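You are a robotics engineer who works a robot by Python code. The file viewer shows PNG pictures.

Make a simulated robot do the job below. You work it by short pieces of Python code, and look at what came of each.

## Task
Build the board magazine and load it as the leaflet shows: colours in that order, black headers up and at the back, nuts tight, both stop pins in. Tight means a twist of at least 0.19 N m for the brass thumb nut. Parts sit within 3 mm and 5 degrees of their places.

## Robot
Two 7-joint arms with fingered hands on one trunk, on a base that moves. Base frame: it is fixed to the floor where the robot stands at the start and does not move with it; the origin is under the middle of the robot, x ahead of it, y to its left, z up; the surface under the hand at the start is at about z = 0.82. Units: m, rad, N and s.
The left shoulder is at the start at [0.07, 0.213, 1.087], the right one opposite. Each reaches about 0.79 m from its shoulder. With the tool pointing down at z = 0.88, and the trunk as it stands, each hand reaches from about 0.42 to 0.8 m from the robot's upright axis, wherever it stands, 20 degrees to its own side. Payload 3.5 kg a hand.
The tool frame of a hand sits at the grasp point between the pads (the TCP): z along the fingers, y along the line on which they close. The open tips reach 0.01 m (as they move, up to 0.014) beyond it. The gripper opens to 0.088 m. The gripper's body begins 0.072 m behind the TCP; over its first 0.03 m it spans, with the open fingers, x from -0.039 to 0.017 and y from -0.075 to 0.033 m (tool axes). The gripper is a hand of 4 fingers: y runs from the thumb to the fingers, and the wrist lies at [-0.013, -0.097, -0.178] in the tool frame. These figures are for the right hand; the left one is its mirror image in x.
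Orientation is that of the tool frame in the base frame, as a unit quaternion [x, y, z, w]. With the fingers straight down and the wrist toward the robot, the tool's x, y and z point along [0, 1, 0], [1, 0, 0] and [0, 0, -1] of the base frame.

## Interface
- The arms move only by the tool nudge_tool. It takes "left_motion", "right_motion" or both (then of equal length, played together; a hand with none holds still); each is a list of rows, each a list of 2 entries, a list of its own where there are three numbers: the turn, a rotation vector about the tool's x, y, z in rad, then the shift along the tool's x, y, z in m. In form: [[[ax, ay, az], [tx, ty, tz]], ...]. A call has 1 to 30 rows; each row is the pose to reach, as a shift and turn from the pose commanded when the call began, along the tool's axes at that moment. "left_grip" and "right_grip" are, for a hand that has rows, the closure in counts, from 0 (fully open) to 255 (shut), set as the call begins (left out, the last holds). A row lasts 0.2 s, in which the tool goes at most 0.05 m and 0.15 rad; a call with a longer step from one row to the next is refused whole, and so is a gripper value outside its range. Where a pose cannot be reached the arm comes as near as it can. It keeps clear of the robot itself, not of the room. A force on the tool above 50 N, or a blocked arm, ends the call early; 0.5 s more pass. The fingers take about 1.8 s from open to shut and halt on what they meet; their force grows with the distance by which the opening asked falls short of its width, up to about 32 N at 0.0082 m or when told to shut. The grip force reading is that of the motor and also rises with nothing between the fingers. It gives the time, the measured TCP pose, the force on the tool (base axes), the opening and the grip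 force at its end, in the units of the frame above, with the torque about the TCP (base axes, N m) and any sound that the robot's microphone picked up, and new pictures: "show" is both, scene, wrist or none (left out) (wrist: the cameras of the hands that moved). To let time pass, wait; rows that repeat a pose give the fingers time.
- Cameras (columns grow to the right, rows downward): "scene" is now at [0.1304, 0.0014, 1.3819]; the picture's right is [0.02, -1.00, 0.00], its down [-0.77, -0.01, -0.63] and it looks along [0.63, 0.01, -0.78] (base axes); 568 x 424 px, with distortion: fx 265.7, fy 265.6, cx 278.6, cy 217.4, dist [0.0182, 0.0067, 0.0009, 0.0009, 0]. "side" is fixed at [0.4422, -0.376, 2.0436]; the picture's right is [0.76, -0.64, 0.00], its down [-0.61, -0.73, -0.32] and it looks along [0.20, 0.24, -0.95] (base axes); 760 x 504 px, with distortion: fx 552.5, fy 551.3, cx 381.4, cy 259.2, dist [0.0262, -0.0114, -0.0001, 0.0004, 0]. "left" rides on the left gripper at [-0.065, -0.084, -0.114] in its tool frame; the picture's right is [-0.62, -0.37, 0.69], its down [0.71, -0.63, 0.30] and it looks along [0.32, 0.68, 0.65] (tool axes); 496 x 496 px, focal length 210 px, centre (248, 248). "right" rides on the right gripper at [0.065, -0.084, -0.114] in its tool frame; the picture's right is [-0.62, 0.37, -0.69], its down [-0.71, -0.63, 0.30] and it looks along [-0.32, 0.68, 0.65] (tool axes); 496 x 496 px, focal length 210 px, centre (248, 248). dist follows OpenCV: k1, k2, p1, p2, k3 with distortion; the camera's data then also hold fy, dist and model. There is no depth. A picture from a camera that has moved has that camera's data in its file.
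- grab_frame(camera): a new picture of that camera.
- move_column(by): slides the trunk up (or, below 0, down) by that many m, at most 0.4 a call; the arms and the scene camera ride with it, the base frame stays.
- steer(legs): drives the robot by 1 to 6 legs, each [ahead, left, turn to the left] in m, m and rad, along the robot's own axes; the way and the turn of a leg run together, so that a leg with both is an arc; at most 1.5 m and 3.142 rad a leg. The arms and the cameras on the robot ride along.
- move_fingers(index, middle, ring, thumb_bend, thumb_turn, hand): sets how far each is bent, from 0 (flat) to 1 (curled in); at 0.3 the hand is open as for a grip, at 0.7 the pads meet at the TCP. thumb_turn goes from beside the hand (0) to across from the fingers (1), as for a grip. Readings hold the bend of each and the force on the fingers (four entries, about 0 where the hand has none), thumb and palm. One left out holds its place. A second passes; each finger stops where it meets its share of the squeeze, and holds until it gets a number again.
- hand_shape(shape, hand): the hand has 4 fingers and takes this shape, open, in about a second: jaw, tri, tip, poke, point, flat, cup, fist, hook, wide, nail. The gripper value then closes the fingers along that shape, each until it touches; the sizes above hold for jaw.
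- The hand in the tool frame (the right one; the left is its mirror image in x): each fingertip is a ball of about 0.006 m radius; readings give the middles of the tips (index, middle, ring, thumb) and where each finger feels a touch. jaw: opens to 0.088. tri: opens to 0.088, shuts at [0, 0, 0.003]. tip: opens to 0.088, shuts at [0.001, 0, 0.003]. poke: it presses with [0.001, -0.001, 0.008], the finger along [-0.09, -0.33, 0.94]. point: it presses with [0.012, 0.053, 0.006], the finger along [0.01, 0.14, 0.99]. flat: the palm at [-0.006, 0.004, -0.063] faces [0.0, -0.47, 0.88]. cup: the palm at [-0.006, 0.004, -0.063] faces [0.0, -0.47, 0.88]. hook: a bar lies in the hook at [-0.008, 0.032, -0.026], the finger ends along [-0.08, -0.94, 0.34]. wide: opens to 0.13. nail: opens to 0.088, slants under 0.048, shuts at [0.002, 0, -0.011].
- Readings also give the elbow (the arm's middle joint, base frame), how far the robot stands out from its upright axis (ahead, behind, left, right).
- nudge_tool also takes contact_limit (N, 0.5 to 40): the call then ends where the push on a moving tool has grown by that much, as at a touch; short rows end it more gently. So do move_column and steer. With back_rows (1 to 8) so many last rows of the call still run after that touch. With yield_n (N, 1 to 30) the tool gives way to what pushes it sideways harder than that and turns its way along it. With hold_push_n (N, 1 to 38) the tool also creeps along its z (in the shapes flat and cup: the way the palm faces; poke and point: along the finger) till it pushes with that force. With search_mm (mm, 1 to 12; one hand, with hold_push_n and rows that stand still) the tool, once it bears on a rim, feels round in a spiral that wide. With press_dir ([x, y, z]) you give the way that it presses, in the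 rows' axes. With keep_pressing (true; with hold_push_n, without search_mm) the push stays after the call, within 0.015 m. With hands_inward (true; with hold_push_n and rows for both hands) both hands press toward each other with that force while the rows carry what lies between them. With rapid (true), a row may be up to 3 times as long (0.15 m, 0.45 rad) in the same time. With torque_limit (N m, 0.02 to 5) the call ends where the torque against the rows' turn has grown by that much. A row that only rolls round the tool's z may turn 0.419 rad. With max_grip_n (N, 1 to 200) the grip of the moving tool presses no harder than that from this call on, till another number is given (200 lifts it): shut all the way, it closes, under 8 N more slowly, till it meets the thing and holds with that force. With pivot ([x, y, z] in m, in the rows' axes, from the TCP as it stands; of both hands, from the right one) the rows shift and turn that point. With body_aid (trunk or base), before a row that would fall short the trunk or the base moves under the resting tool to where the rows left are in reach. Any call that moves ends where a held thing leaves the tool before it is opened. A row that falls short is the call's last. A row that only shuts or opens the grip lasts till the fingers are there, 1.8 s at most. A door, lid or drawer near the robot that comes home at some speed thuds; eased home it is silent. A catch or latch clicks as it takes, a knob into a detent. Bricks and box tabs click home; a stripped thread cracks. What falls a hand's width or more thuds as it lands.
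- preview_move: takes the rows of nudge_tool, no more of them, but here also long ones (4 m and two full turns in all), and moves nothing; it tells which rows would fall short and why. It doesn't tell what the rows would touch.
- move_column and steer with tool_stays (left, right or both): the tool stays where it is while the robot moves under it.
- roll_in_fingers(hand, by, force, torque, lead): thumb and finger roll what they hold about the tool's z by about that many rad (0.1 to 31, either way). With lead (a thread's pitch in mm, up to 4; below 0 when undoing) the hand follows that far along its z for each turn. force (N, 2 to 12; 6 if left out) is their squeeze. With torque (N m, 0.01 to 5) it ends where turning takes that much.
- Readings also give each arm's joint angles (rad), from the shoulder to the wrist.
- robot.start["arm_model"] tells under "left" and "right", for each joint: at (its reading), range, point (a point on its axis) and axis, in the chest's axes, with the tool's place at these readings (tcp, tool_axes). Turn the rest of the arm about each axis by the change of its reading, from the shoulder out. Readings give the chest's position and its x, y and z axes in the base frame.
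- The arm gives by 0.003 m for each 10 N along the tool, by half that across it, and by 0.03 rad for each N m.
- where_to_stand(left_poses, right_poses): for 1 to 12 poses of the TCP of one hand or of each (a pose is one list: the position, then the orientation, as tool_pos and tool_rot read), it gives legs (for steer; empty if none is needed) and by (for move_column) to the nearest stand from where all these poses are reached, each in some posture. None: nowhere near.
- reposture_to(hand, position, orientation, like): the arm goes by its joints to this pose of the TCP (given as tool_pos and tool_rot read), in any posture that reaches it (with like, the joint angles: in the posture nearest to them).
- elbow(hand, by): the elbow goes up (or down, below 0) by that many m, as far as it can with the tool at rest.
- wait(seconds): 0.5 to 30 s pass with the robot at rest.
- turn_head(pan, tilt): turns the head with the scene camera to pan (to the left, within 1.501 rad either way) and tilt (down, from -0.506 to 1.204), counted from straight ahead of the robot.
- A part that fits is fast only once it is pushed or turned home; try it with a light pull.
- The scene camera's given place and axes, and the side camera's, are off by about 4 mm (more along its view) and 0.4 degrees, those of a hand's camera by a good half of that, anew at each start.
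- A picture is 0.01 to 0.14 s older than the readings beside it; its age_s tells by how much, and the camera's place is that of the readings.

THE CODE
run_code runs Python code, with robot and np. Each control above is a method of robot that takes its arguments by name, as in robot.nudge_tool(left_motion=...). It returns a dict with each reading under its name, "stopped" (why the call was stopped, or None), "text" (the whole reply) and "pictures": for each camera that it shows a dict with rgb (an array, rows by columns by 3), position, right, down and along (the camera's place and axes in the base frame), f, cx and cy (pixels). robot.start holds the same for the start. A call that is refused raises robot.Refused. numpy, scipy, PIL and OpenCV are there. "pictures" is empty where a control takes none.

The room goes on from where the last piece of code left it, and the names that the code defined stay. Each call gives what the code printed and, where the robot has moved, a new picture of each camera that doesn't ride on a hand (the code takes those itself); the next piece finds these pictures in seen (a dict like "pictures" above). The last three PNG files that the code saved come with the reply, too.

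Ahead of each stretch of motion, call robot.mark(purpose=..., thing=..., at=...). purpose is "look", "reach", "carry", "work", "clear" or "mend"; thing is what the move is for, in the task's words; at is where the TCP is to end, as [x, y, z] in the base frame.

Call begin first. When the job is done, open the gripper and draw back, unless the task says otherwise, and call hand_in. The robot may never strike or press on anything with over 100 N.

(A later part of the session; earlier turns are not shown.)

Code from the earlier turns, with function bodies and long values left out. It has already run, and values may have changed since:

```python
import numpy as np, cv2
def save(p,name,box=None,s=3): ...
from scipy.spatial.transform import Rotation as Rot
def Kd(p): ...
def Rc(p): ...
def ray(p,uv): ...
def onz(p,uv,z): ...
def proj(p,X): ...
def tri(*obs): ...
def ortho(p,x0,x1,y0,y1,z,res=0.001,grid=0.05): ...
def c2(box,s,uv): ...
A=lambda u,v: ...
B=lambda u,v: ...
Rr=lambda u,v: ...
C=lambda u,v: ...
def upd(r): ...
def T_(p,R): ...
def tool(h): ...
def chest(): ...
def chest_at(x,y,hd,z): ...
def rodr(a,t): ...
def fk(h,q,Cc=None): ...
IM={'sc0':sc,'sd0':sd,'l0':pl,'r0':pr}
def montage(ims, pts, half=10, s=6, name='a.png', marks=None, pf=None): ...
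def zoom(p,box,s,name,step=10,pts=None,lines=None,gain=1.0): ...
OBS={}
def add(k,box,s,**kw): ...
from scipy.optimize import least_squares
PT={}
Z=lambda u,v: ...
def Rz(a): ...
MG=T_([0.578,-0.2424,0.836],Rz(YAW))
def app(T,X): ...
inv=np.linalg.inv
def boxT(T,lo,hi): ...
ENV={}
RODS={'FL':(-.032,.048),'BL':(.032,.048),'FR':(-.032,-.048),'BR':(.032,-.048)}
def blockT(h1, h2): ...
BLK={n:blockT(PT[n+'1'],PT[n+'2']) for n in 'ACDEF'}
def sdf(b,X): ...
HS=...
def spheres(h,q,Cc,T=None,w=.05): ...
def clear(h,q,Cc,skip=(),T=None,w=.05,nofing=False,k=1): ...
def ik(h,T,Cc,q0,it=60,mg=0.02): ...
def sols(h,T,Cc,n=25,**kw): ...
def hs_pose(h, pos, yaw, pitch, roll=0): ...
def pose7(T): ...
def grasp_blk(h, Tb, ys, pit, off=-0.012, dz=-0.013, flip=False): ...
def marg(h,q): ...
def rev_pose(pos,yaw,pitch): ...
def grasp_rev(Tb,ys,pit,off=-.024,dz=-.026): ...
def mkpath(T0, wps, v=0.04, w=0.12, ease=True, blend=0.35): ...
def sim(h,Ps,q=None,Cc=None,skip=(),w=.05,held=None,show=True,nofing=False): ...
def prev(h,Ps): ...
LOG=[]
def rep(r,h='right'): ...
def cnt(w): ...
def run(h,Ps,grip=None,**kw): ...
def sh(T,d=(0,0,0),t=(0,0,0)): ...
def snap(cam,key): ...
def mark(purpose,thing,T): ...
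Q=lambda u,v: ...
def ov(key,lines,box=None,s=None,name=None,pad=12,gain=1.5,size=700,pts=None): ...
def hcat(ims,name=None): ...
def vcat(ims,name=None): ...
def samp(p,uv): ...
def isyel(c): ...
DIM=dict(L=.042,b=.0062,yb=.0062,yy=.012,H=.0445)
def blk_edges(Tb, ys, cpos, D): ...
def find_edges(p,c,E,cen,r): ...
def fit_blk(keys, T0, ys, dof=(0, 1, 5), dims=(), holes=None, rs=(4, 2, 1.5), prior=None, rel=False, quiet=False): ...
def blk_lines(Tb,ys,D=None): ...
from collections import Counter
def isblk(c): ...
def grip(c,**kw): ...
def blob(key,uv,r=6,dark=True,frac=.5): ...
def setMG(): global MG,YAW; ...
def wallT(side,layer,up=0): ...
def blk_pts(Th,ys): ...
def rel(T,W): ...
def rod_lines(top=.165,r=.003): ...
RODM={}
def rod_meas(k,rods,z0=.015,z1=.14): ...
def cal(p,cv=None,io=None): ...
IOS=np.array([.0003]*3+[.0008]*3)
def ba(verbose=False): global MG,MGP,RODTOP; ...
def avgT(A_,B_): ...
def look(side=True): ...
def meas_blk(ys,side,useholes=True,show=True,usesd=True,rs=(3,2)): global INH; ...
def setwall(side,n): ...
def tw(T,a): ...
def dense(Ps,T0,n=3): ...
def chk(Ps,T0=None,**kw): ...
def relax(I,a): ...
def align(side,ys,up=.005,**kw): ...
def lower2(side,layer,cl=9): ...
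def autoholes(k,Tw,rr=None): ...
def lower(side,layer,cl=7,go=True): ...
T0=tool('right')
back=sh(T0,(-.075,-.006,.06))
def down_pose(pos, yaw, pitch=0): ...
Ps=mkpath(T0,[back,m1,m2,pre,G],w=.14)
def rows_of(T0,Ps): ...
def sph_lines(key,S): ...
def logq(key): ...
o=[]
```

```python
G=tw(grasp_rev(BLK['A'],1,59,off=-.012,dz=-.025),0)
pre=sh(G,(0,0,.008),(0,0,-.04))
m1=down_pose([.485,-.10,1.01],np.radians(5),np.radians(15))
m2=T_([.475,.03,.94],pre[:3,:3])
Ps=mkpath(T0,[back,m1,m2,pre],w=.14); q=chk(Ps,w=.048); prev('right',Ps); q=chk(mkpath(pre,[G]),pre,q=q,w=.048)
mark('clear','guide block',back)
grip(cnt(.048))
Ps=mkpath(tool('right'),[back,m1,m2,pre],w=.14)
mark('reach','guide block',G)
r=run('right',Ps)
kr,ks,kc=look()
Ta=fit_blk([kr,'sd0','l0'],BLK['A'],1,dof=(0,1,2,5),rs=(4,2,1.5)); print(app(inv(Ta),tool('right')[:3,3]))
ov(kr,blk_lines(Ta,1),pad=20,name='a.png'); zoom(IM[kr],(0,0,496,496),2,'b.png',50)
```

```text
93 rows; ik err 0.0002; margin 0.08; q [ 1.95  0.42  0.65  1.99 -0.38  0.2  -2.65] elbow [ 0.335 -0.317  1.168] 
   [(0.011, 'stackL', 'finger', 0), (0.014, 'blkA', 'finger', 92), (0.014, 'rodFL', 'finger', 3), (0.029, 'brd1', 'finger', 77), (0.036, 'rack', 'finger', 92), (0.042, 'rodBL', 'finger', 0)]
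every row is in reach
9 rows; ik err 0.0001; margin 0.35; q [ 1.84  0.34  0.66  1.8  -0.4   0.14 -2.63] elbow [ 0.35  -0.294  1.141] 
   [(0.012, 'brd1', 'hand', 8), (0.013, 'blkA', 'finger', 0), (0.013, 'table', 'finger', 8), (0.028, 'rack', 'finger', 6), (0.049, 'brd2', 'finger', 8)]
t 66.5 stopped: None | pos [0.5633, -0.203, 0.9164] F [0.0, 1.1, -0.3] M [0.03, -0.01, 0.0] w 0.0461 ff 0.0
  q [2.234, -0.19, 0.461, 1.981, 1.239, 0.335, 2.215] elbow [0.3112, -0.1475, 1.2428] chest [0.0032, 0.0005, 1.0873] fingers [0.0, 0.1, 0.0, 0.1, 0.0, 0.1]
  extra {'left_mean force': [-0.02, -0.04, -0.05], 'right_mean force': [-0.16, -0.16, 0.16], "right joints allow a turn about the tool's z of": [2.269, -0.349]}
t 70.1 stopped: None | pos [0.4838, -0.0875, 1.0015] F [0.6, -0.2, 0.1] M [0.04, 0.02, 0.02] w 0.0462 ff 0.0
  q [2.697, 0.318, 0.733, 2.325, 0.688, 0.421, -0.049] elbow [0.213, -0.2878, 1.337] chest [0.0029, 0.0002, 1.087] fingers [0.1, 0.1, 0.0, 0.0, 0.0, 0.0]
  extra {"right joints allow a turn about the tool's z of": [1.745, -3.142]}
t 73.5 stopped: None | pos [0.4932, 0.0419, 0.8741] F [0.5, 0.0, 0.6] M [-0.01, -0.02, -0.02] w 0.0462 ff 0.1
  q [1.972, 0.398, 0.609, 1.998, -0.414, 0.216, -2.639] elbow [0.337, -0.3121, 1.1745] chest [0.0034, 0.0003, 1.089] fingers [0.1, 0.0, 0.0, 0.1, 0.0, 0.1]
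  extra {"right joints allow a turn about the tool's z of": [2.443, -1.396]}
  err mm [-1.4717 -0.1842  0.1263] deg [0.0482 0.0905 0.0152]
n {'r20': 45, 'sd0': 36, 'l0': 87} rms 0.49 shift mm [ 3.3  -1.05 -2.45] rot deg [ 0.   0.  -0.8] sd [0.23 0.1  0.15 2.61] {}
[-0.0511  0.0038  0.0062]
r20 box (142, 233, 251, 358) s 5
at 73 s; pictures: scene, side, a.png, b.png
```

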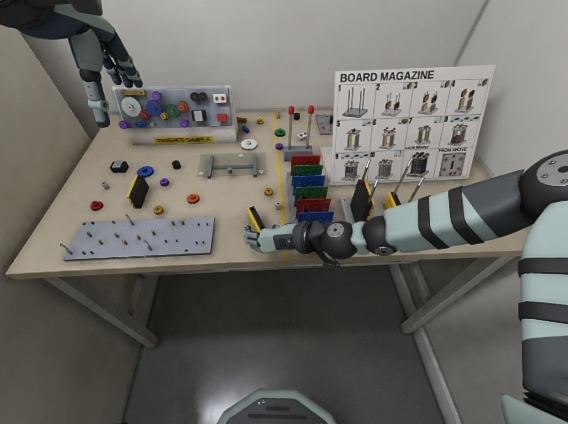

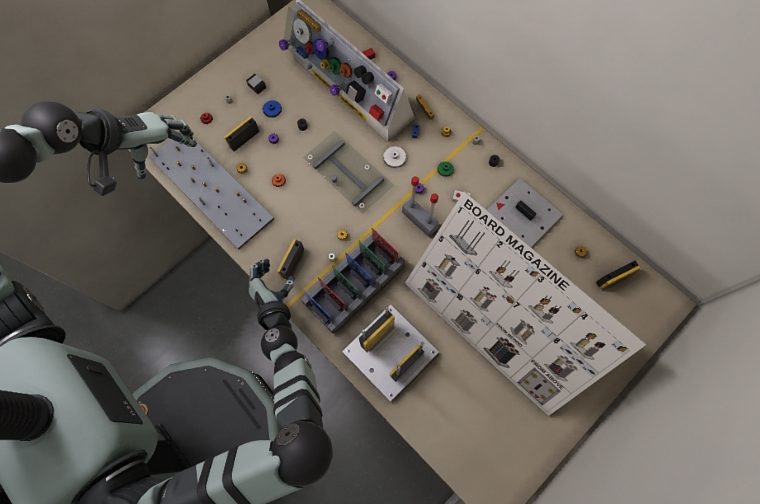

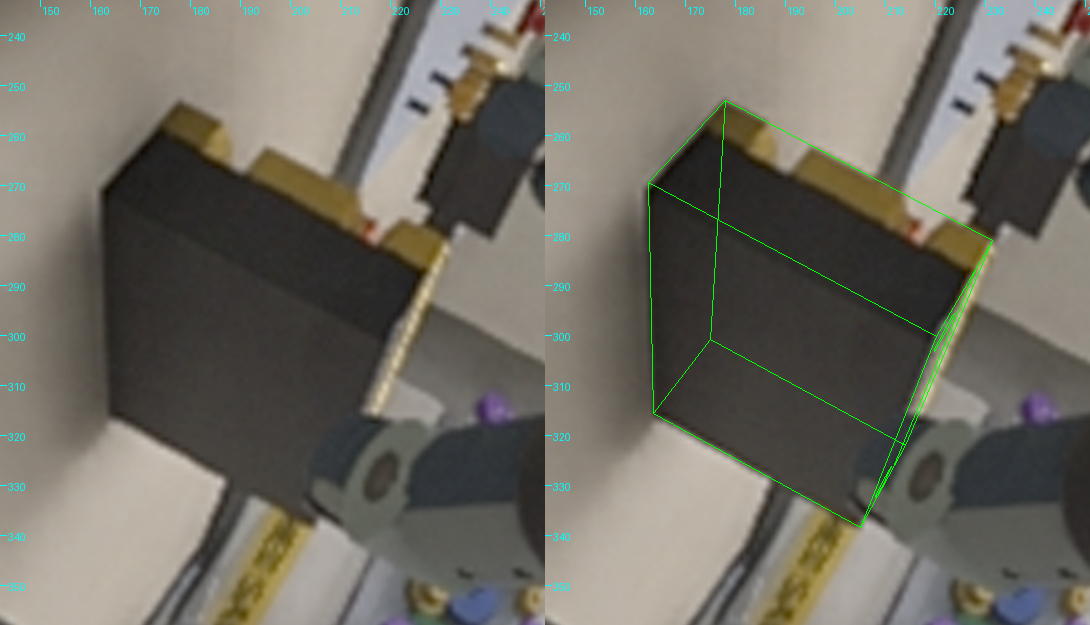

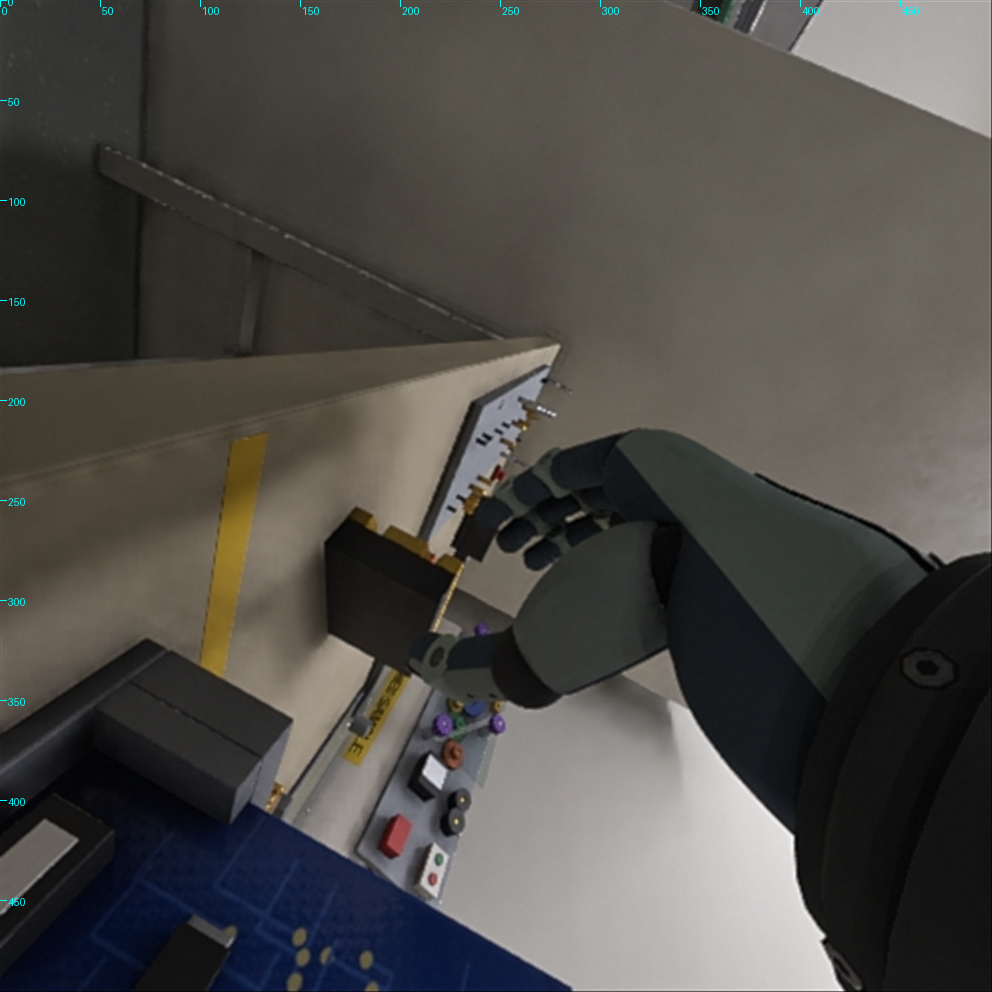

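```python
Ta[2,3]=.868
G=grasp_rev(Ta,1,59,off=-.013,dz=-.025)
Ps=mkpath(tool('right'),[G],v=.012); chk(Ps,w=.046,skip=('blkA',))
r=run('right',Ps,contact_limit=3)
if not r['stopped']:
    r=grip(255); print(r['right_fingertips']); del ENV['blkA']
    INH=relax(inv(tool('right'))@Ta,8)
    Tw=meas_blk(1,'R',rs=(6,4,3,2),useholes=False); rel(Tw,Ta); print(INH[:3,1])
```

```text
18 rows; ik err 0.0000; margin 0.36; q [ 1.84  0.31  0.63  1.79 -0.43  0.17 -2.61] elbow [ 0.353 -0.287  1.144] 
   [(0.011, 'brd1', 'hand', 17), (0.011, 'table', 'finger', 17), (0.028, 'rack', 'finger', 10), (0.049, 'brd2', 'finger', 15), (0.072, 'brd3', 'finger', 15)]
t 75.8 stopped: None | pos [0.529, 0.0567, 0.8441] F [0.4, -0.7, -0.2] M [-0.01, 0.01, 0.0] w 0.0462 ff 0.0
  q [1.848, 0.323, 0.644, 1.792, -0.414, 0.159, -2.615] elbow [0.352, -0.2897, 1.142] chest [0.0035, 0.0002, 1.087] fingers [0.0, 0.1, 0.1, 0.1, 0.0, 0.0]
  extra {"right joints allow a turn about the tool's z of": [2.443, -1.396]}
  err mm [ 1.001  -0.6202  1.1   ] deg [-0.0052  0.1936  0.3733]
t 77.7 stopped: None | pos [0.5291, 0.0564, 0.8445] F [0.6, 0.8, 0.3] M [-0.02, -0.03, 0.04] w 0.017 ff 31.7
  q [1.85, 0.323, 0.644, 1.794, -0.414, 0.161, -2.615] elbow [0.352, -0.2897, 1.142] chest [0.0034, 0.0002, 1.087] fingers [11.9, 6.4, 2.1, 0.1, 20.5, 0.1]
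  extra {'left_mean force': [-0.13, 0.04, -0.02], 'right_mean force': [-0.07, 0.08, 0.41], 'right_touch': [[0.0037, 0.0092, 0.0027], [-0.0092, 0.0073, 0.0026], [-0.0226, 0.0055, -0.0004], [0.0002, -0.0107, 0.0018]], "right joints allow a turn about the tool's z of": [2.443, -1.396]}
[[0.0038, 0.0112, 0.0031], [-0.0097, 0.0103, 0.0039], [-0.0231, 0.0098, -0.0001], [0.0007, -0.015, 0.0019]]
n {'r21': 33, 'sd21': 35} rms 0.33 shift mm [-2.17 -0.52  2.5 ] rot deg [ 0.53 -2.06  1.9 ] sd [ 0.39  0.26  0.27  8.24 10.13  4.96] {}
n {'r21': 33, 'sd21': 35} rms 0.27 shift mm [ 0.04 -0.05  0.01] rot deg [ 0.13 -0.04 -0.01] sd [ 0.38  0.25  0.25  8.18 10.22  4.91] {}
pos mm [-14.46 349.22 -13.35] rot deg [ 7.73 -0.81 18.41]
hole bottoms vs rod tips mm [[ -13.18  345.53 -178.3 ]
 [ -16.46  365.62 -176.04]]
r21 box (181, 222, 303, 392) s 4
sd21 box (265, 226, 316, 290) s 7
pos mm [-2.42 -4.38  2.  ] rot deg [ 7.43 -2.18 -2.38]
[-0.1335  0.9907 -0.0278]
at 78 s; pictures: scene, side, a.png
```

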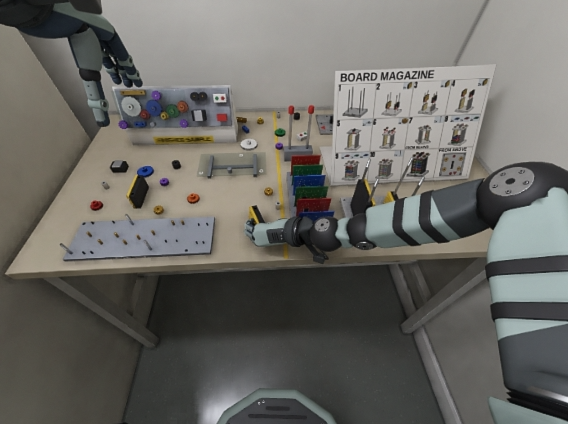

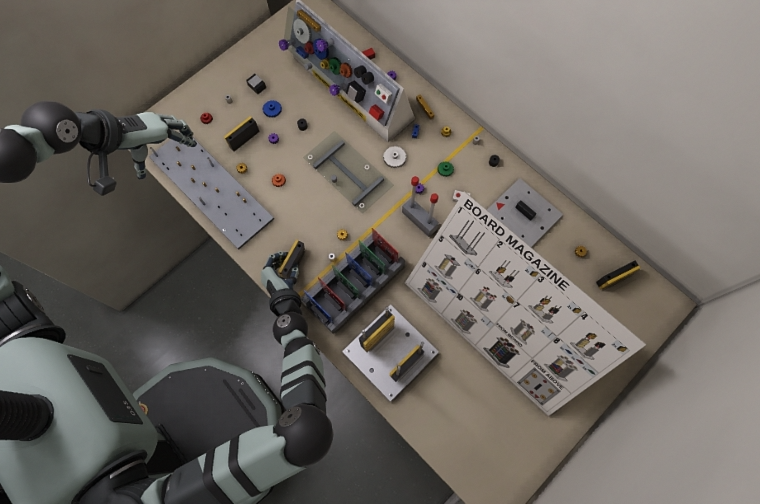

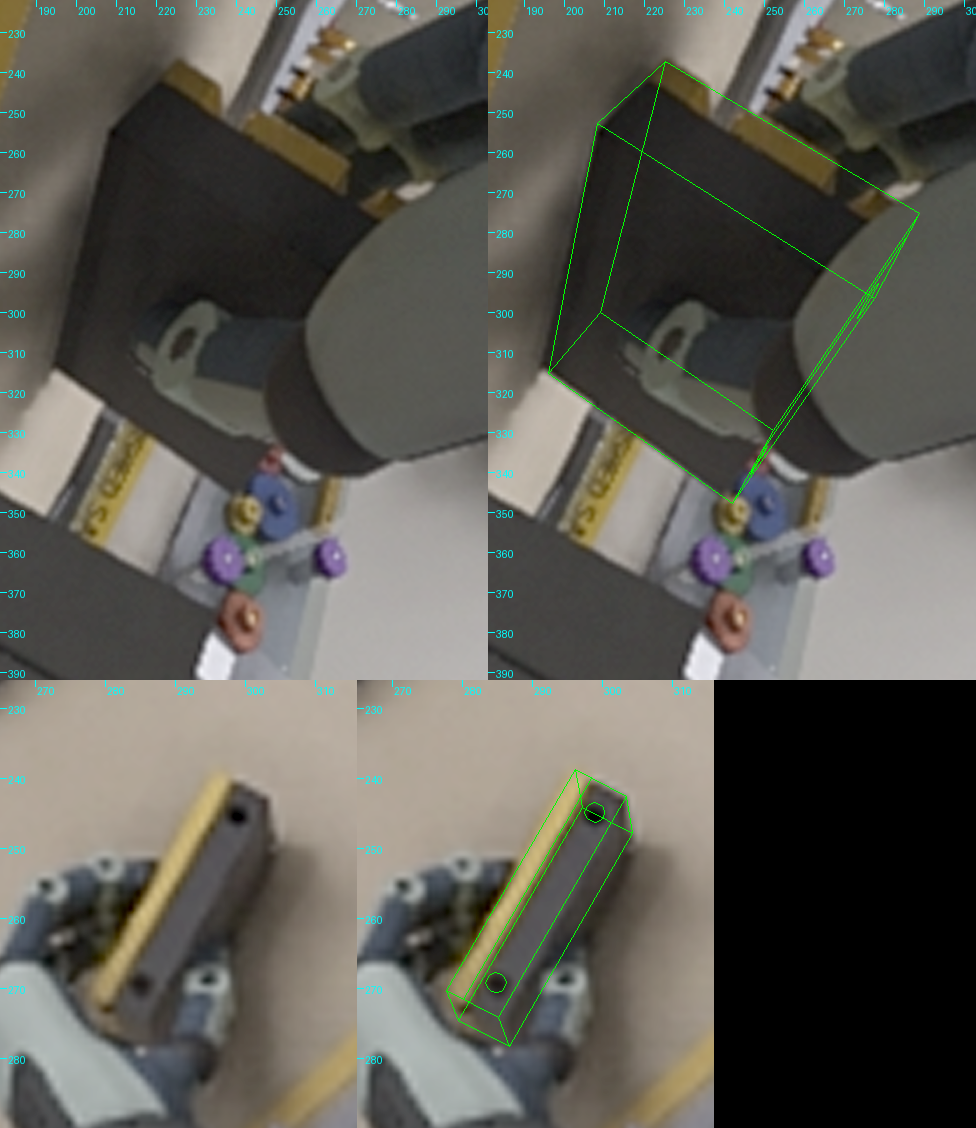

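```python
INH=relax(INH,-2.5)
H=wallT('R',1,RODTOP+.018)@inv(INH); T0=tool('right')
Ps=mkpath(T0,[sh(T0,(-.012,.003,.13)),sh(H,(-.025,.2,.025)),sh(H,(0,.04,.02)),H]); q=chk(Ps,w=.016,held=blk_pts(INH,1)); prev('right',Ps)
mark('carry','guide block',wallT('R',2)@inv(INH))
r=run('right',Ps); print(r['right_fingertips'])
Tw=meas_blk(1,'R',rs=(6,4,3,2),useholes=False); print(INH[:3,1])
```

```text
42 rows; ik err 0.0001; margin 0.22; q [ 2.74  1.02  0.28  1.79  0.08 -0.49 -2.57] elbow [ 0.159 -0.46   1.225] 
   [(0.006, 'table*', 'held', 0), (0.009, 'brd1', 'hand', 0), (0.018, 'table', 'finger', 0), (0.02, 'rodBR*', 'held', 41), (0.02, 'rodFR*', 'held', 41), (0.033, 'rack', 'hand', 0)]
every row is in reach
t 81.8 stopped: None | pos [0.568, -0.289, 1.0388] F [0.7, -0.6, -0.5] M [-0.01, -0.01, 0.01] w 0.0115 ff 32.3
  q [2.77, 1.019, 0.257, 1.813, 0.077, -0.471, -2.564] elbow [0.1566, -0.4554, 1.2251] chest [0.0026, -0.0001, 1.0867] fingers [16.4, 9.3, 5.5, 0.0, 31.2, 0.0]
  extra {'right_touch': [[0.0051, 0.0097, 0.0028], [-0.0077, 0.008, 0.0027], [-0.0214, 0.0051, 0.0011], [-0.0005, -0.0109, 0.0022]], "right joints allow a turn about the tool's z of": [2.269, -1.396]}
  err mm [-2.0706  1.5391 -1.1675] deg [ 0.0528 -0.1437 -0.1195]
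[[0.0046, 0.0118, 0.0034], [-0.0092, 0.0112, 0.0032], [-0.0234, 0.0092, 0.0001], [0.0012, -0.0134, 0.0028]]
n {'r22': 82, 'sd22': 57} rms 0.41 shift mm [ 0.76 -2.42 -0.96] rot deg [ 1.86  3.05 -3.43] sd [0.27 0.16 0.09 5.43 3.09 3.16] {}
n {'r22': 81, 'sd22': 56} rms 0.36 shift mm [ 0.11  0.02 -0.02] rot deg [0.02 0.06 0.02] sd [0.27 0.16 0.09 5.43 2.98 3.14] {}
pos mm [ -1.15  -0.76 180.13] rot deg [ 1.93  2.96 -3.52]
hole bottoms vs rod tips mm [[-3.48  2.77 17.64]
 [-3.68 -1.1  14.28]]
r22 box (176, 220, 304, 391) s 4
sd22 box (375, 317, 443, 383) s 7
[-0.149   0.9888  0.0056]
at 82 s; pictures: scene, side, a.png
```

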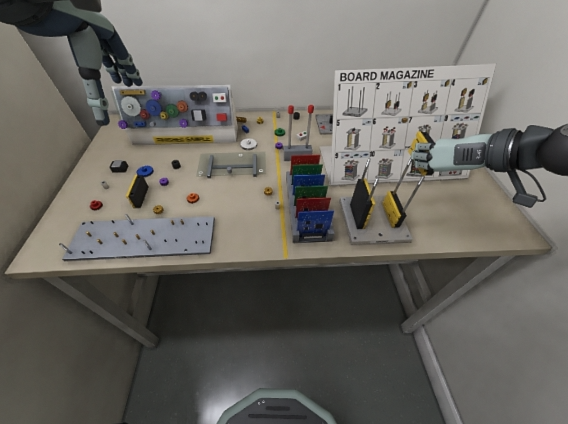

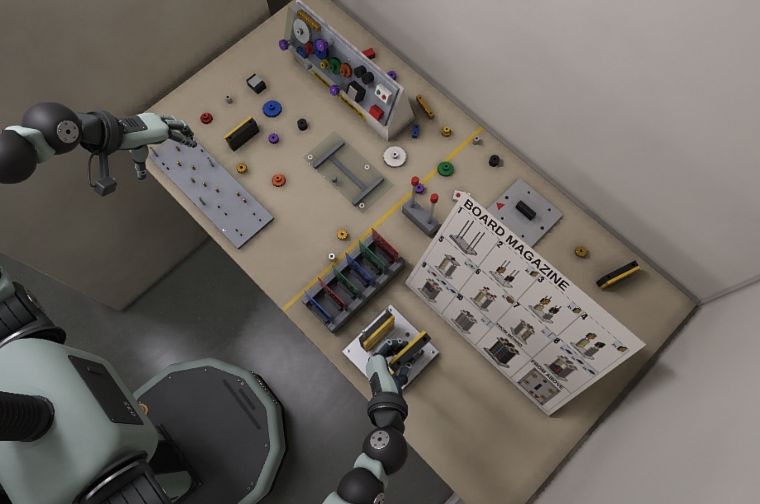

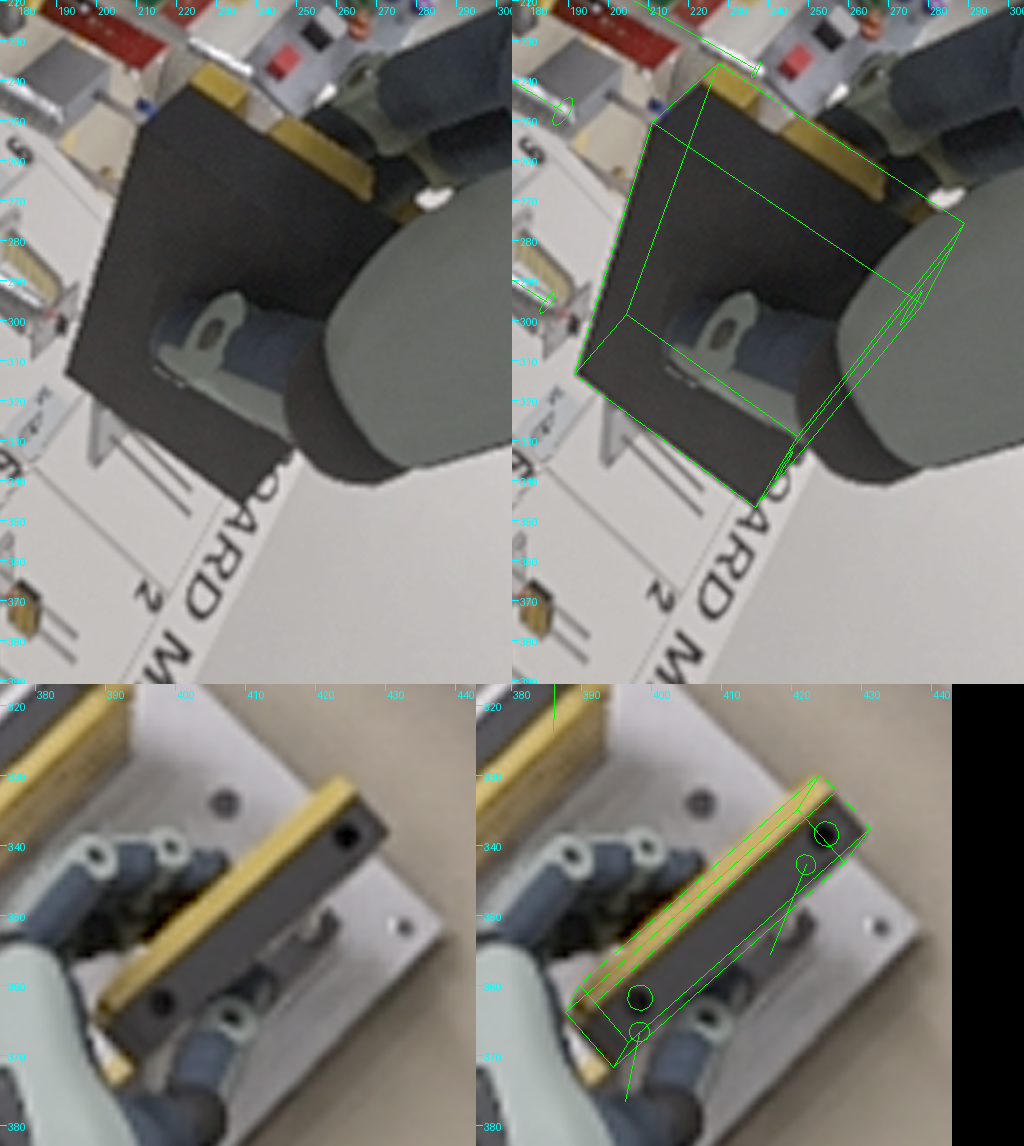

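```python
Ls=rod_lines(RODTOP,.0027)+blk_lines(Tw,1)
ov('r22',Ls,box=(110,190,250,330),name='a.png',gain=1.3)
rod_meas('r22',['FR','BR','FL','BL'],.1,.145)
for k in('r11','r12','r17','r18'): rod_meas(k,['FL','BL'],.06,.135)
hs=autoholes('sd22',Tw); print(hs,proj(cal(IM['sd22']),app(Tw,[[.032,0,0],[-.032,0,0]])))
```

```text
r22 box (110, 190, 250, 330) s 5
r22 FR 13 [1.7 1.7 1.8 1.7 1.7 1.8 1.8 1.7 1.7 1.7 1.7 1.8 1.5] dia 5.43
r22 BR 10 [1.5 1.6 1.3 1.4 1.4 1.5 1.4 1.5 1.5 1.2] dia 5.63
r22 FL 0 [] dia None
r22 BL 0 [] dia None
r11 FL 14 [0.8 0.7 0.8 0.7 0.8 0.8 0.8 0.9 0.8 1.  0.9 1.1 1.  1.1] dia 5.63
r11 BL 14 [0.5 0.3 0.6 0.7 0.5 0.6 0.7 0.7 0.7 0.6 0.8 0.5 0.7 0.7] dia 5.58
r12 FL 12 [0.3 0.2 0.2 0.1 0.2 0.6 0.6 0.5 0.4 0.4 0.6 0.5] dia 5.73
r12 BL 14 [0.5 0.4 0.5 0.5 0.5 0.5 0.6 0.5 0.6 0.5 0.6 0.7 0.6 0.6] dia 5.61
r17 FL 10 [-0.4 -0.3 -0.4 -0.2 -0.1 -0.2 -0.2 -0.1  0.  -0. ] dia 5.7
r17 BL 9 [-0.1 -0.1 -0.   0.   0.1  0.2  0.1  0.2  0.2] dia 5.79
r18 FL 10 [0.4 0.5 0.4 0.6 0.6 0.2 0.3 0.4 0.4 0.2] dia 5.61
r18 BL 12 [0.1 0.2 0.2 0.2 0.3 0.1 0.2 0.1 0.1 0.2 0.2 0.2] dia 5.69
holes used [1, -1]
{('sd22', 1): array([424.3696, 338.7001]), ('sd22', -1): array([398.0635, 362.5171])} [[425.0834 338.4069]
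 [398.4612 361.8111]]
at 82 s; pictures: a.png
```

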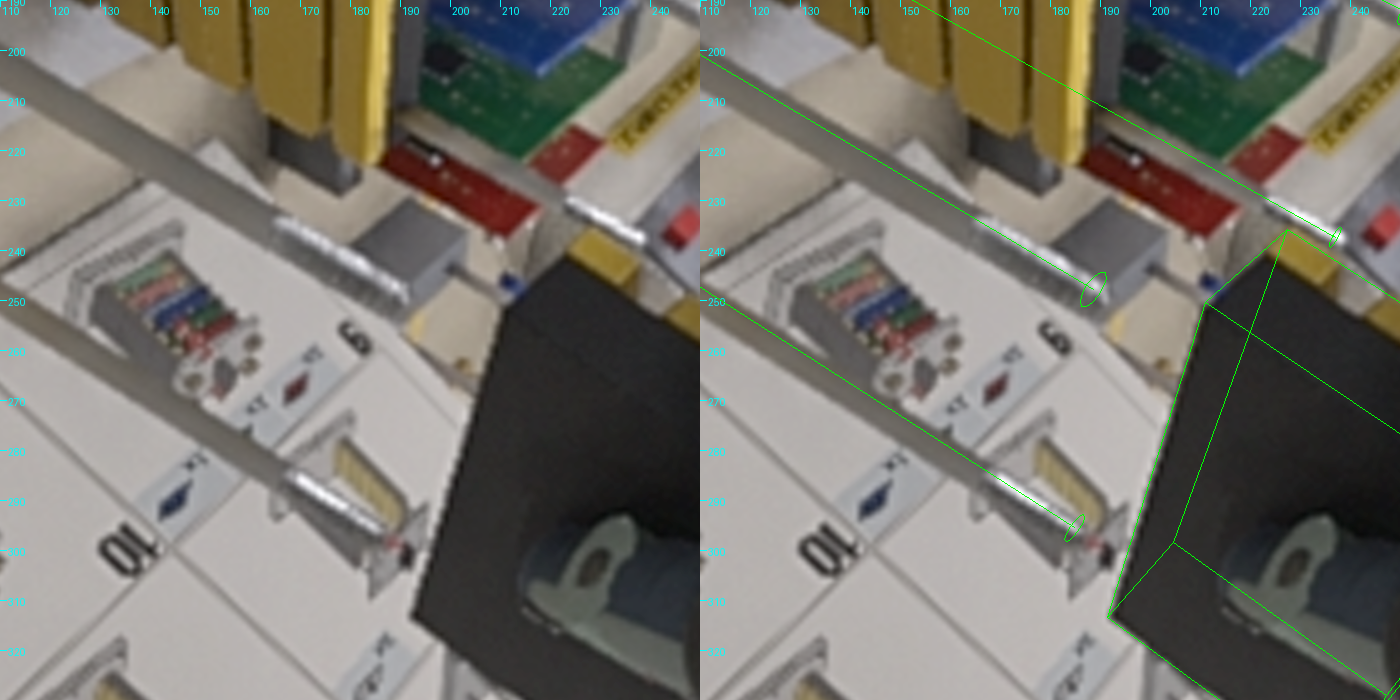

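```python
print(proj(cal(IM['r22']),[PT[n] for n in('b4R','b5R','b6R','tFR','tBR')]))
add('r22',(110,190),5,tFR=(403,303),tBR=(384,532))
OBS[('r17','tFL')]=(146+426/4,236+435/4)
for k in('r11','r12','r18'):
    c=cal(IM[k])
    for n in('hB',):
        u=proj(c,PT[n])[0]; b=blob(k,u,5); print(k,n,u,b); OBS[(k,n)]=tuple(b)
for k,n,r_ in(('r11','sBL',2.5),('r14','sBL',3),('r19','sBL',3),('r19','sFL',3.5),('r11','hF',5.5),('r13','hB',5),('r13','sBL',2.5)):
    u=proj(cal(IM[k]),PT[n])[0]; b=blob(k,u,r_); print(k,n,u,b); OBS[(k,n)]=tuple(b)
ba()
```

```text
[[217.9578 204.0329]
 [214.7817 221.698 ]
 [211.9334 237.2037]
 [188.8054 247.7933]
 [185.0681 295.5122]]
r11 hB [204.1673 341.6475] [204.6027 341.5337]
r12 hB [215.296  354.5299] [215.3611 353.76  ]
r18 hB [223.6112 354.5502] [223.6395 354.3745]
r11 sBL [167.6172 377.1437] [167.7047 377.0581]
r14 sBL [144.3855 302.2111] [146.1325 302.2483]
r19 sBL [167.8007 342.0739] [167.9136 342.094 ]
r19 sFL [299.0795 397.5088] [299.8343 396.9058]
r11 hF [268.6877 381.2204] [269.0833 380.9709]
r13 hB [214.9716 344.192 ] [214.8709 343.8678]
r13 sBL [177.0778 383.35  ] [176.7531 383.0503]
rms 0.5554688381857202 MGP [ 0.578  -0.2444  0.8362  0.0748  0.032   0.0479  0.1644] 4.2882396021530695 sd [0.3909 0.2182 0.4957 1.2717 0.0717 0.0967 0.5021]
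scene [ 1.8568  3.7534 -0.0733  4.8569 -0.8795  5.1919] [1.2632 1.4049 1.3707 2.0598 1.7466 1.6315]
side [-0.5638  1.8132 -2.9015  0.8356  0.6002 -4.5784] [1.7152 2.0279 2.116  1.6696 1.4766 1.3703]
left [ 0.4062 -2.6908 -0.2933  2.3934 -0.7722  0.3516] [1.2512 1.3268 1.1289 2.038  2.0865 1.7218]
right [ 0.1751 -0.8009  1.6995  0.1682 -2.1501  1.6225] [0.4605 0.3338 0.6938 1.1775 1.1627 1.0566]
  io l0 [ 0.01 -0.04 -0.    0.09 -0.03  0.01]
  io r0 [ 0.39  0.32 -0.26  1.41 -0.29  0.25]
  io r1 [-0.01 -0.05  0.1  -0.08 -0.14 -0.07]
  io r11 [-0.37 -0.07  0.13 -0.16  0.31 -0.24]
  io r12 [-0.1   0.17 -0.15  0.47  0.15  0.1 ]
  io r13 [ 0.14  0.04  0.02  0.04 -0.27  0.19]
  io r14 [-0.45 -0.07 -0.16 -0.04  0.6  -0.17]
  io r17 [ 0.25  0.14 -0.12  0.31 -0.38  0.39]
  io r18 [-0.08 -0.09  0.17 -0.23  0.03 -0.21]
  io r19 [-0.04 -0.04  0.06 -0.11  0.   -0.07]
  io r22 [ 0.04 -0.39  0.05 -0.41 -0.21 -0.54]
  io r4 [ 0.17  0.01  0.15 -0.98  0.15  0.43]
  io sc0 [ 0.01  0.02 -0.    0.06 -0.01  0.06]
big r0 tBR [ 0.9708 -0.5305]
big r22 tBR [-0.6595  1.4507]
at 82 s; pictures: none, as the robot has not moved
```

```python
import io as _io, contextlib
def register(k,zlo):
    with contextlib.redirect_stdout(_io.StringIO()):
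        rod_meas(k,RODS,zlo+.008,.143)
    g=[(n,)+o[:3] for n in RODS for o in (RODM[(k,n)] if len(RODM[(k,n)])>=5 else [])]
    for n in RODS: RODM.pop((k,n))
    if not g: print('no rods'); return
    X=app(MG,[[*RODS[a[0]],a[1]] for a in g]); U=np.array([a[2] for a in g]); N=np.array([a[3] for a in g])
    f=lambda x:np.concatenate([np.sum((proj(cal(IM[k],None,x),X)-U)*N,1)/.4,x/(IOS*1.3)])
    s=least_squares(f,np.zeros(6),loss='soft_l1',x_scale=.001); IM[k]['io']=s.x
    print('reg',Counter(a[0] for a in g),'before px',np.round(np.mean(f(np.zeros(6))[:-6])*.4,2),'io',(s.x*1000).round(2))
def meas_blk(ys,side,useholes=True,show=True,rs=(3,2),keys=None,zlo=None,sdh=True):
    global INH
    kr,ks,kc=keys or look(); Tw=tool('right')@INH; keys=[kr,ks]
    if zlo is not None: register(kr,zlo)
    Tw=fit_blk(keys,Tw,ys,dof=range(6),rs=rs,prior=[.003]*3+[.06]*3)
    hh=autoholes(kr,Tw) if useholes else {}
    if sdh: hh.update(autoholes(ks,Tw))
    Tw=fit_blk(keys,Tw,ys,dof=range(6),holes=hh,rs=(2,1.5),prior=[.003]*3+[.06]*3)
    INH=inv(tool('right'))@Tw; rel(Tw,wallT(side,1))
    print('hole bottoms vs rod tips mm',(app(inv(MG),app(Tw,[[-.032,0,-.048],[.032,0,-.048]]))-[[sx*.032,.0479 if side=='L' else -.0479,RODTOP] for sx in(-1,1)]).round(5)*1000)
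    if show:
        Ls=blk_lines(Tw,ys); u=proj(cal(IM[kr]),np.vstack(Ls)); bx=(int(u[:,0].min()-35),int(u[:,1].min()-15),int(u[:,0].max()+15),int(u[:,1].max()+35))
        u=proj(cal(IM[ks]),np.vstack(Ls)); bs=(int(u[:,0].min()-12),int(u[:,1].min()-12),int(u[:,0].max()+12),int(u[:,1].max()+12))
        Ls+=rod_lines(RODTOP,.0027); vcat([ov(kr,Ls,box=bx),ov(ks,Ls,box=bs,size=500)],'a.png')
    return Tw
DIM.update(L=.0413)
Tw=meas_blk(1,'R',useholes=False,keys=('r22','sd22','sc22'),show=False)
Tw=align('R',1,useholes=False,zlo=.06); print(INH[:3,1])
```

```text
n {'r22': 81, 'sd22': 53} rms 0.38 shift mm [-0.98  0.05 -0.86] rot deg [ 0.28 -0.12 -0.02] sd [0.27 0.15 0.09 5.13 3.01 3.57] {}
holes used [1, -1]
n {'r22': 79, 'sd22': 55} rms 0.34 shift mm [ 0.17 -0.09  0.03] rot deg [-0.13  0.07  0.38] sd [0.15 0.12 0.08 4.68 2.71 2.75] {}
pos mm [ -2.22  -0.45 178.44] rot deg [ 2.09  2.9  -3.16]
hole bottoms vs rod tips mm [[-4.51  3.   15.8 ]
 [-4.69 -0.46 12.5 ]]
t 82.9 stopped: None | pos [0.57, -0.2884, 1.0296] F [-0.3, -0.8, -1.6] M [0.0, 0.02, -0.01] w 0.0115 ff 31.8
  q [2.742, 1.031, 0.239, 1.815, 0.03, -0.463, -2.658] elbow [0.1574, -0.4612, 1.2216] chest [0.0025, -0.0003, 1.0867] fingers [16.0, 9.5, 6.3, 0.0, 31.7, 0.0]
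  extra {'right_touch': [[0.005, 0.0083, 0.0032], [-0.0079, 0.0085, 0.0031], [-0.0218, 0.0058, 0.0004], [0.0, -0.0116, 0.0022]], "right joints allow a turn about the tool's z of": [3.142, -1.396]}
  err mm [-1.2934  1.3788  0.5352] deg [ 0.0176 -0.3846 -0.436 ]
reg Counter({'FR': 8, 'BR': 6}) before px -1.32 io [ 0.31 -0.84  0.08 -0.42 -0.34 -0.24]
n {'r23': 83, 'sd23': 49} rms 0.31 shift mm [ 0.57 -0.69  0.33] rot deg [ 0.14  0.14 -0.14] sd [0.23 0.15 0.09 4.98 3.16 2.93] {}
holes used [1, -1]
n {'r23': 82, 'sd23': 49} rms 0.31 shift mm [-0.33 -0.18  0.1 ] rot deg [-0.19  0.05  0.21] sd [0.15 0.11 0.09 4.79 3.09 2.59] {}
pos mm [ -1.15   0.53 170.42] rot deg [-0.05 -0.19 -0.37]
hole bottoms vs rod tips mm [[-0.99  0.59  5.93]
 [-0.99  0.18  6.14]]
r23 box (156, 221, 304, 382) s 4
sd23 box (377, 317, 441, 384) s 7
[-0.147   0.9891 -0.0018]
at 83 s; pictures: scene, side, a.png
```

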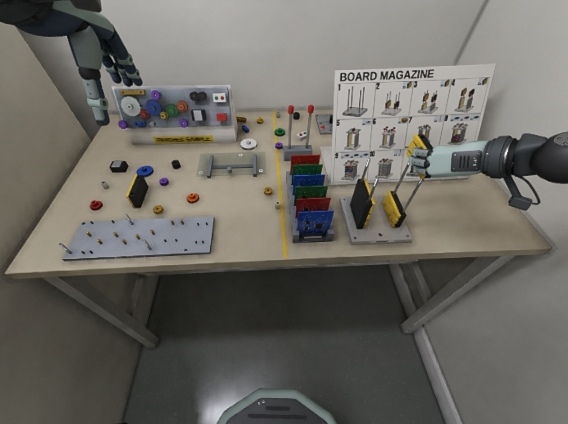

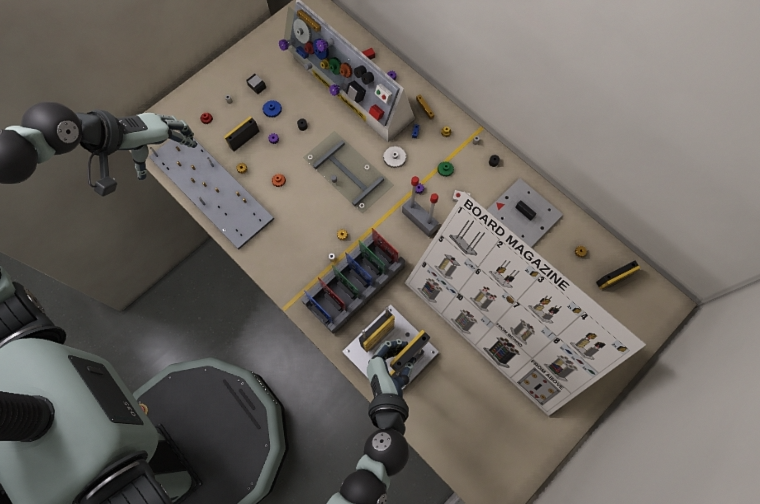

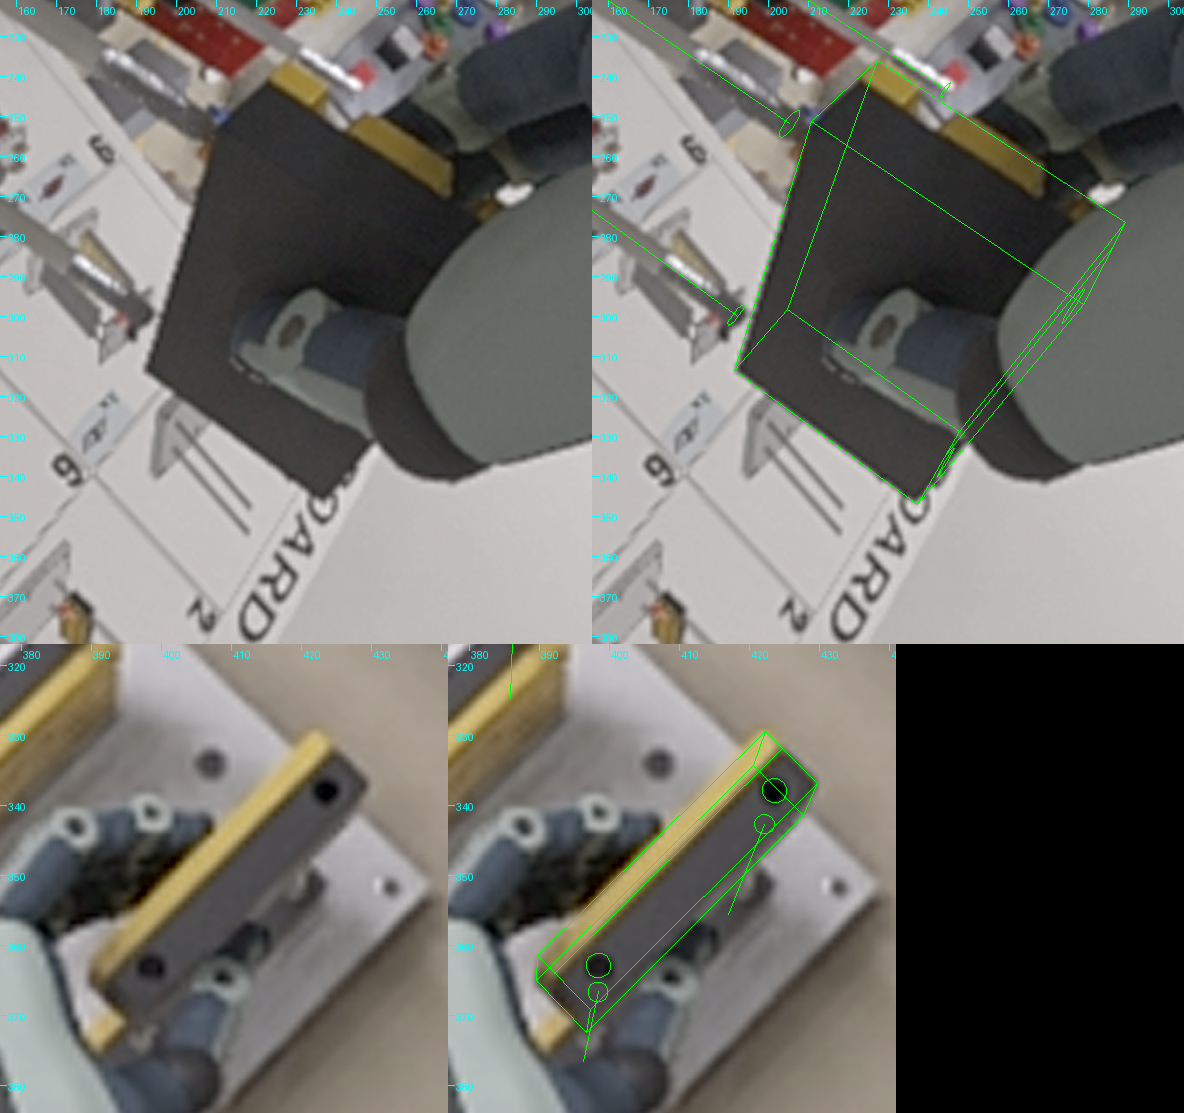

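```python
r=lower('R',2)
kr,ks,kc=look(); ov(kr,blk_lines(wallT('R',2),1)+rod_lines(RODTOP),box=(120,190,320,400),name='a.png')
```

```text
13 rows; ik err 0.0001; margin 0.17; q [ 2.34  1.05  0.27  1.78 -0.2  -0.33 -2.83] elbow [ 0.199 -0.466  1.172] 
   [(0.003, 'rodFR', 'finger', 6), (0.026, 'rodBR', 'finger', 6), (0.039, 'stackL', 'finger', 12), (0.048, 'rodFL', 'finger', 7), (0.054, 'base', 'finger', 12), (0.07, 'rodBL', 'finger', 6)]
t 84.8 stopped: stopped in row 6 (right hand): the force on the tool changed by as much as was asked; the commanded pose now lies on the row's line, as far along as the tool got | pos [0.5715, -0.2878, 1.023] F [-0.1, 0.5, 1.1] M [0.03, 0.04, -0.02] w 0.0109 ff 32.5
  q [2.716, 1.031, 0.237, 1.808, 0.005, -0.461, -2.672] elbow [0.1636, -0.4614, 1.2171] chest [0.0022, 0.0001, 1.0867] fingers [15.1, 10.1, 6.6, 0.1, 31.5, 0.0]
  extra {'right_touch': [[0.0047, 0.0084, 0.0024], [-0.0093, 0.0082, 0.004], [-0.023, 0.0073, 0.0012], [-0.0034, -0.0123, 0.0018]], "right joints allow a turn about the tool's z of": [3.316, -1.396], 'stopped in row 6 (right hand)': "the force on the tool changed by as much as was asked; the commanded pose now lies on the row's line, as far along as the tool got"}
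  err mm [  0.4228   1.0896 118.7858] deg [ 0.0926 -0.3104  0.115 ]
pos mm [  0.37   1.05 115.84] rot deg [ 0.07 -0.32  0.11]
r24 box (120, 190, 320, 400) s 3
at 85 s; pictures: scene, side, a.png
```

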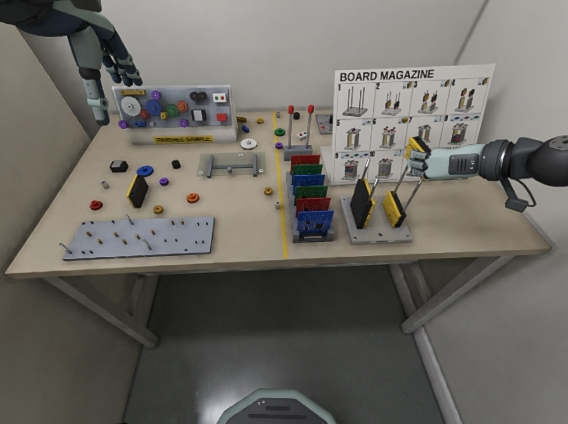

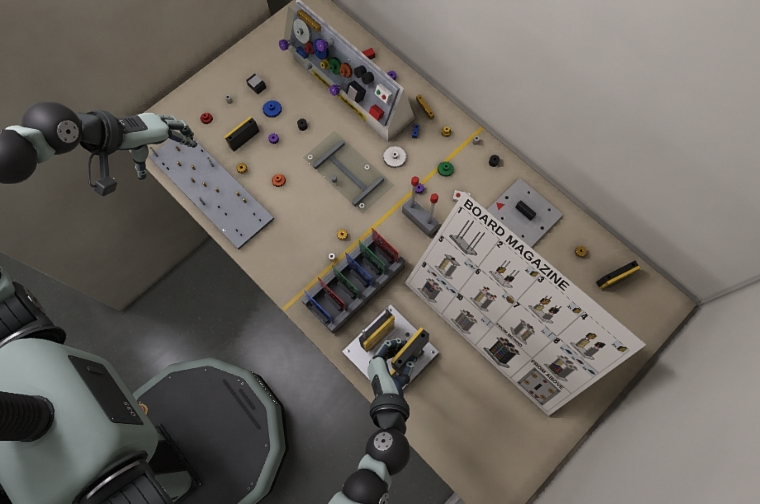

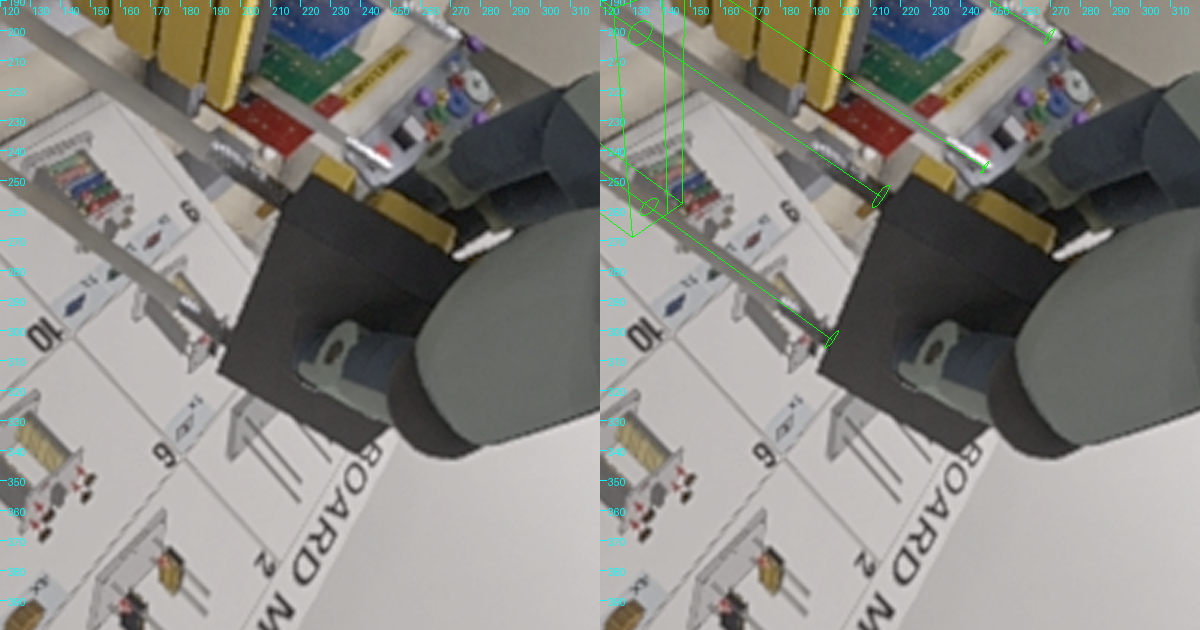

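```python
Tw=meas_blk(1,'R',useholes=False,keys=(kr,ks,kc),rs=(6,4,3,2),zlo=.06); print(INH[:3,1])
ov(kr,blk_lines(Tw,1)+rod_lines(RODTOP,.0027)+[app(Tw,[[sx*.032+.0032*np.cos(a),.0032*np.sin(a),-.048] for a in np.linspace(0,6.283,13)]) for sx in(-1,1)],box=(170,230,240,320),name='b.png',gain=1.8)
```

```text
reg Counter({'BR': 7}) before px -0.11 io [ 0.03 -0.05  0.02 -0.07 -0.06 -0.02]
n {'r24': 73, 'sd24': 49} rms 0.33 shift mm [2.58 3.73 1.89] rot deg [-7.13  3.12  2.6 ] sd [0.28 0.17 0.07 5.26 2.75 3.32] {}
holes used [1, -1]
n {'r24': 69, 'sd24': 48} rms 0.32 shift mm [-0.32 -0.29  0.04] rot deg [-0.23  0.1   0.47] sd [0.18 0.14 0.07 5.02 2.77 3.31] {}
pos mm [  2.63   4.48 165.84] rot deg [-7.29  2.91  3.17]
hole bottoms vs rod tips mm [[ 0.46 -3.43  3.63]
 [ 0.28 -0.11  0.17]]
r24 box (156, 226, 306, 377) s 4
sd24 box (378, 314, 440, 385) s 7
[-0.0093  0.9999  0.0119]
r24 box (170, 230, 240, 320) s 7
at 85 s; pictures: a.png, b.png
```

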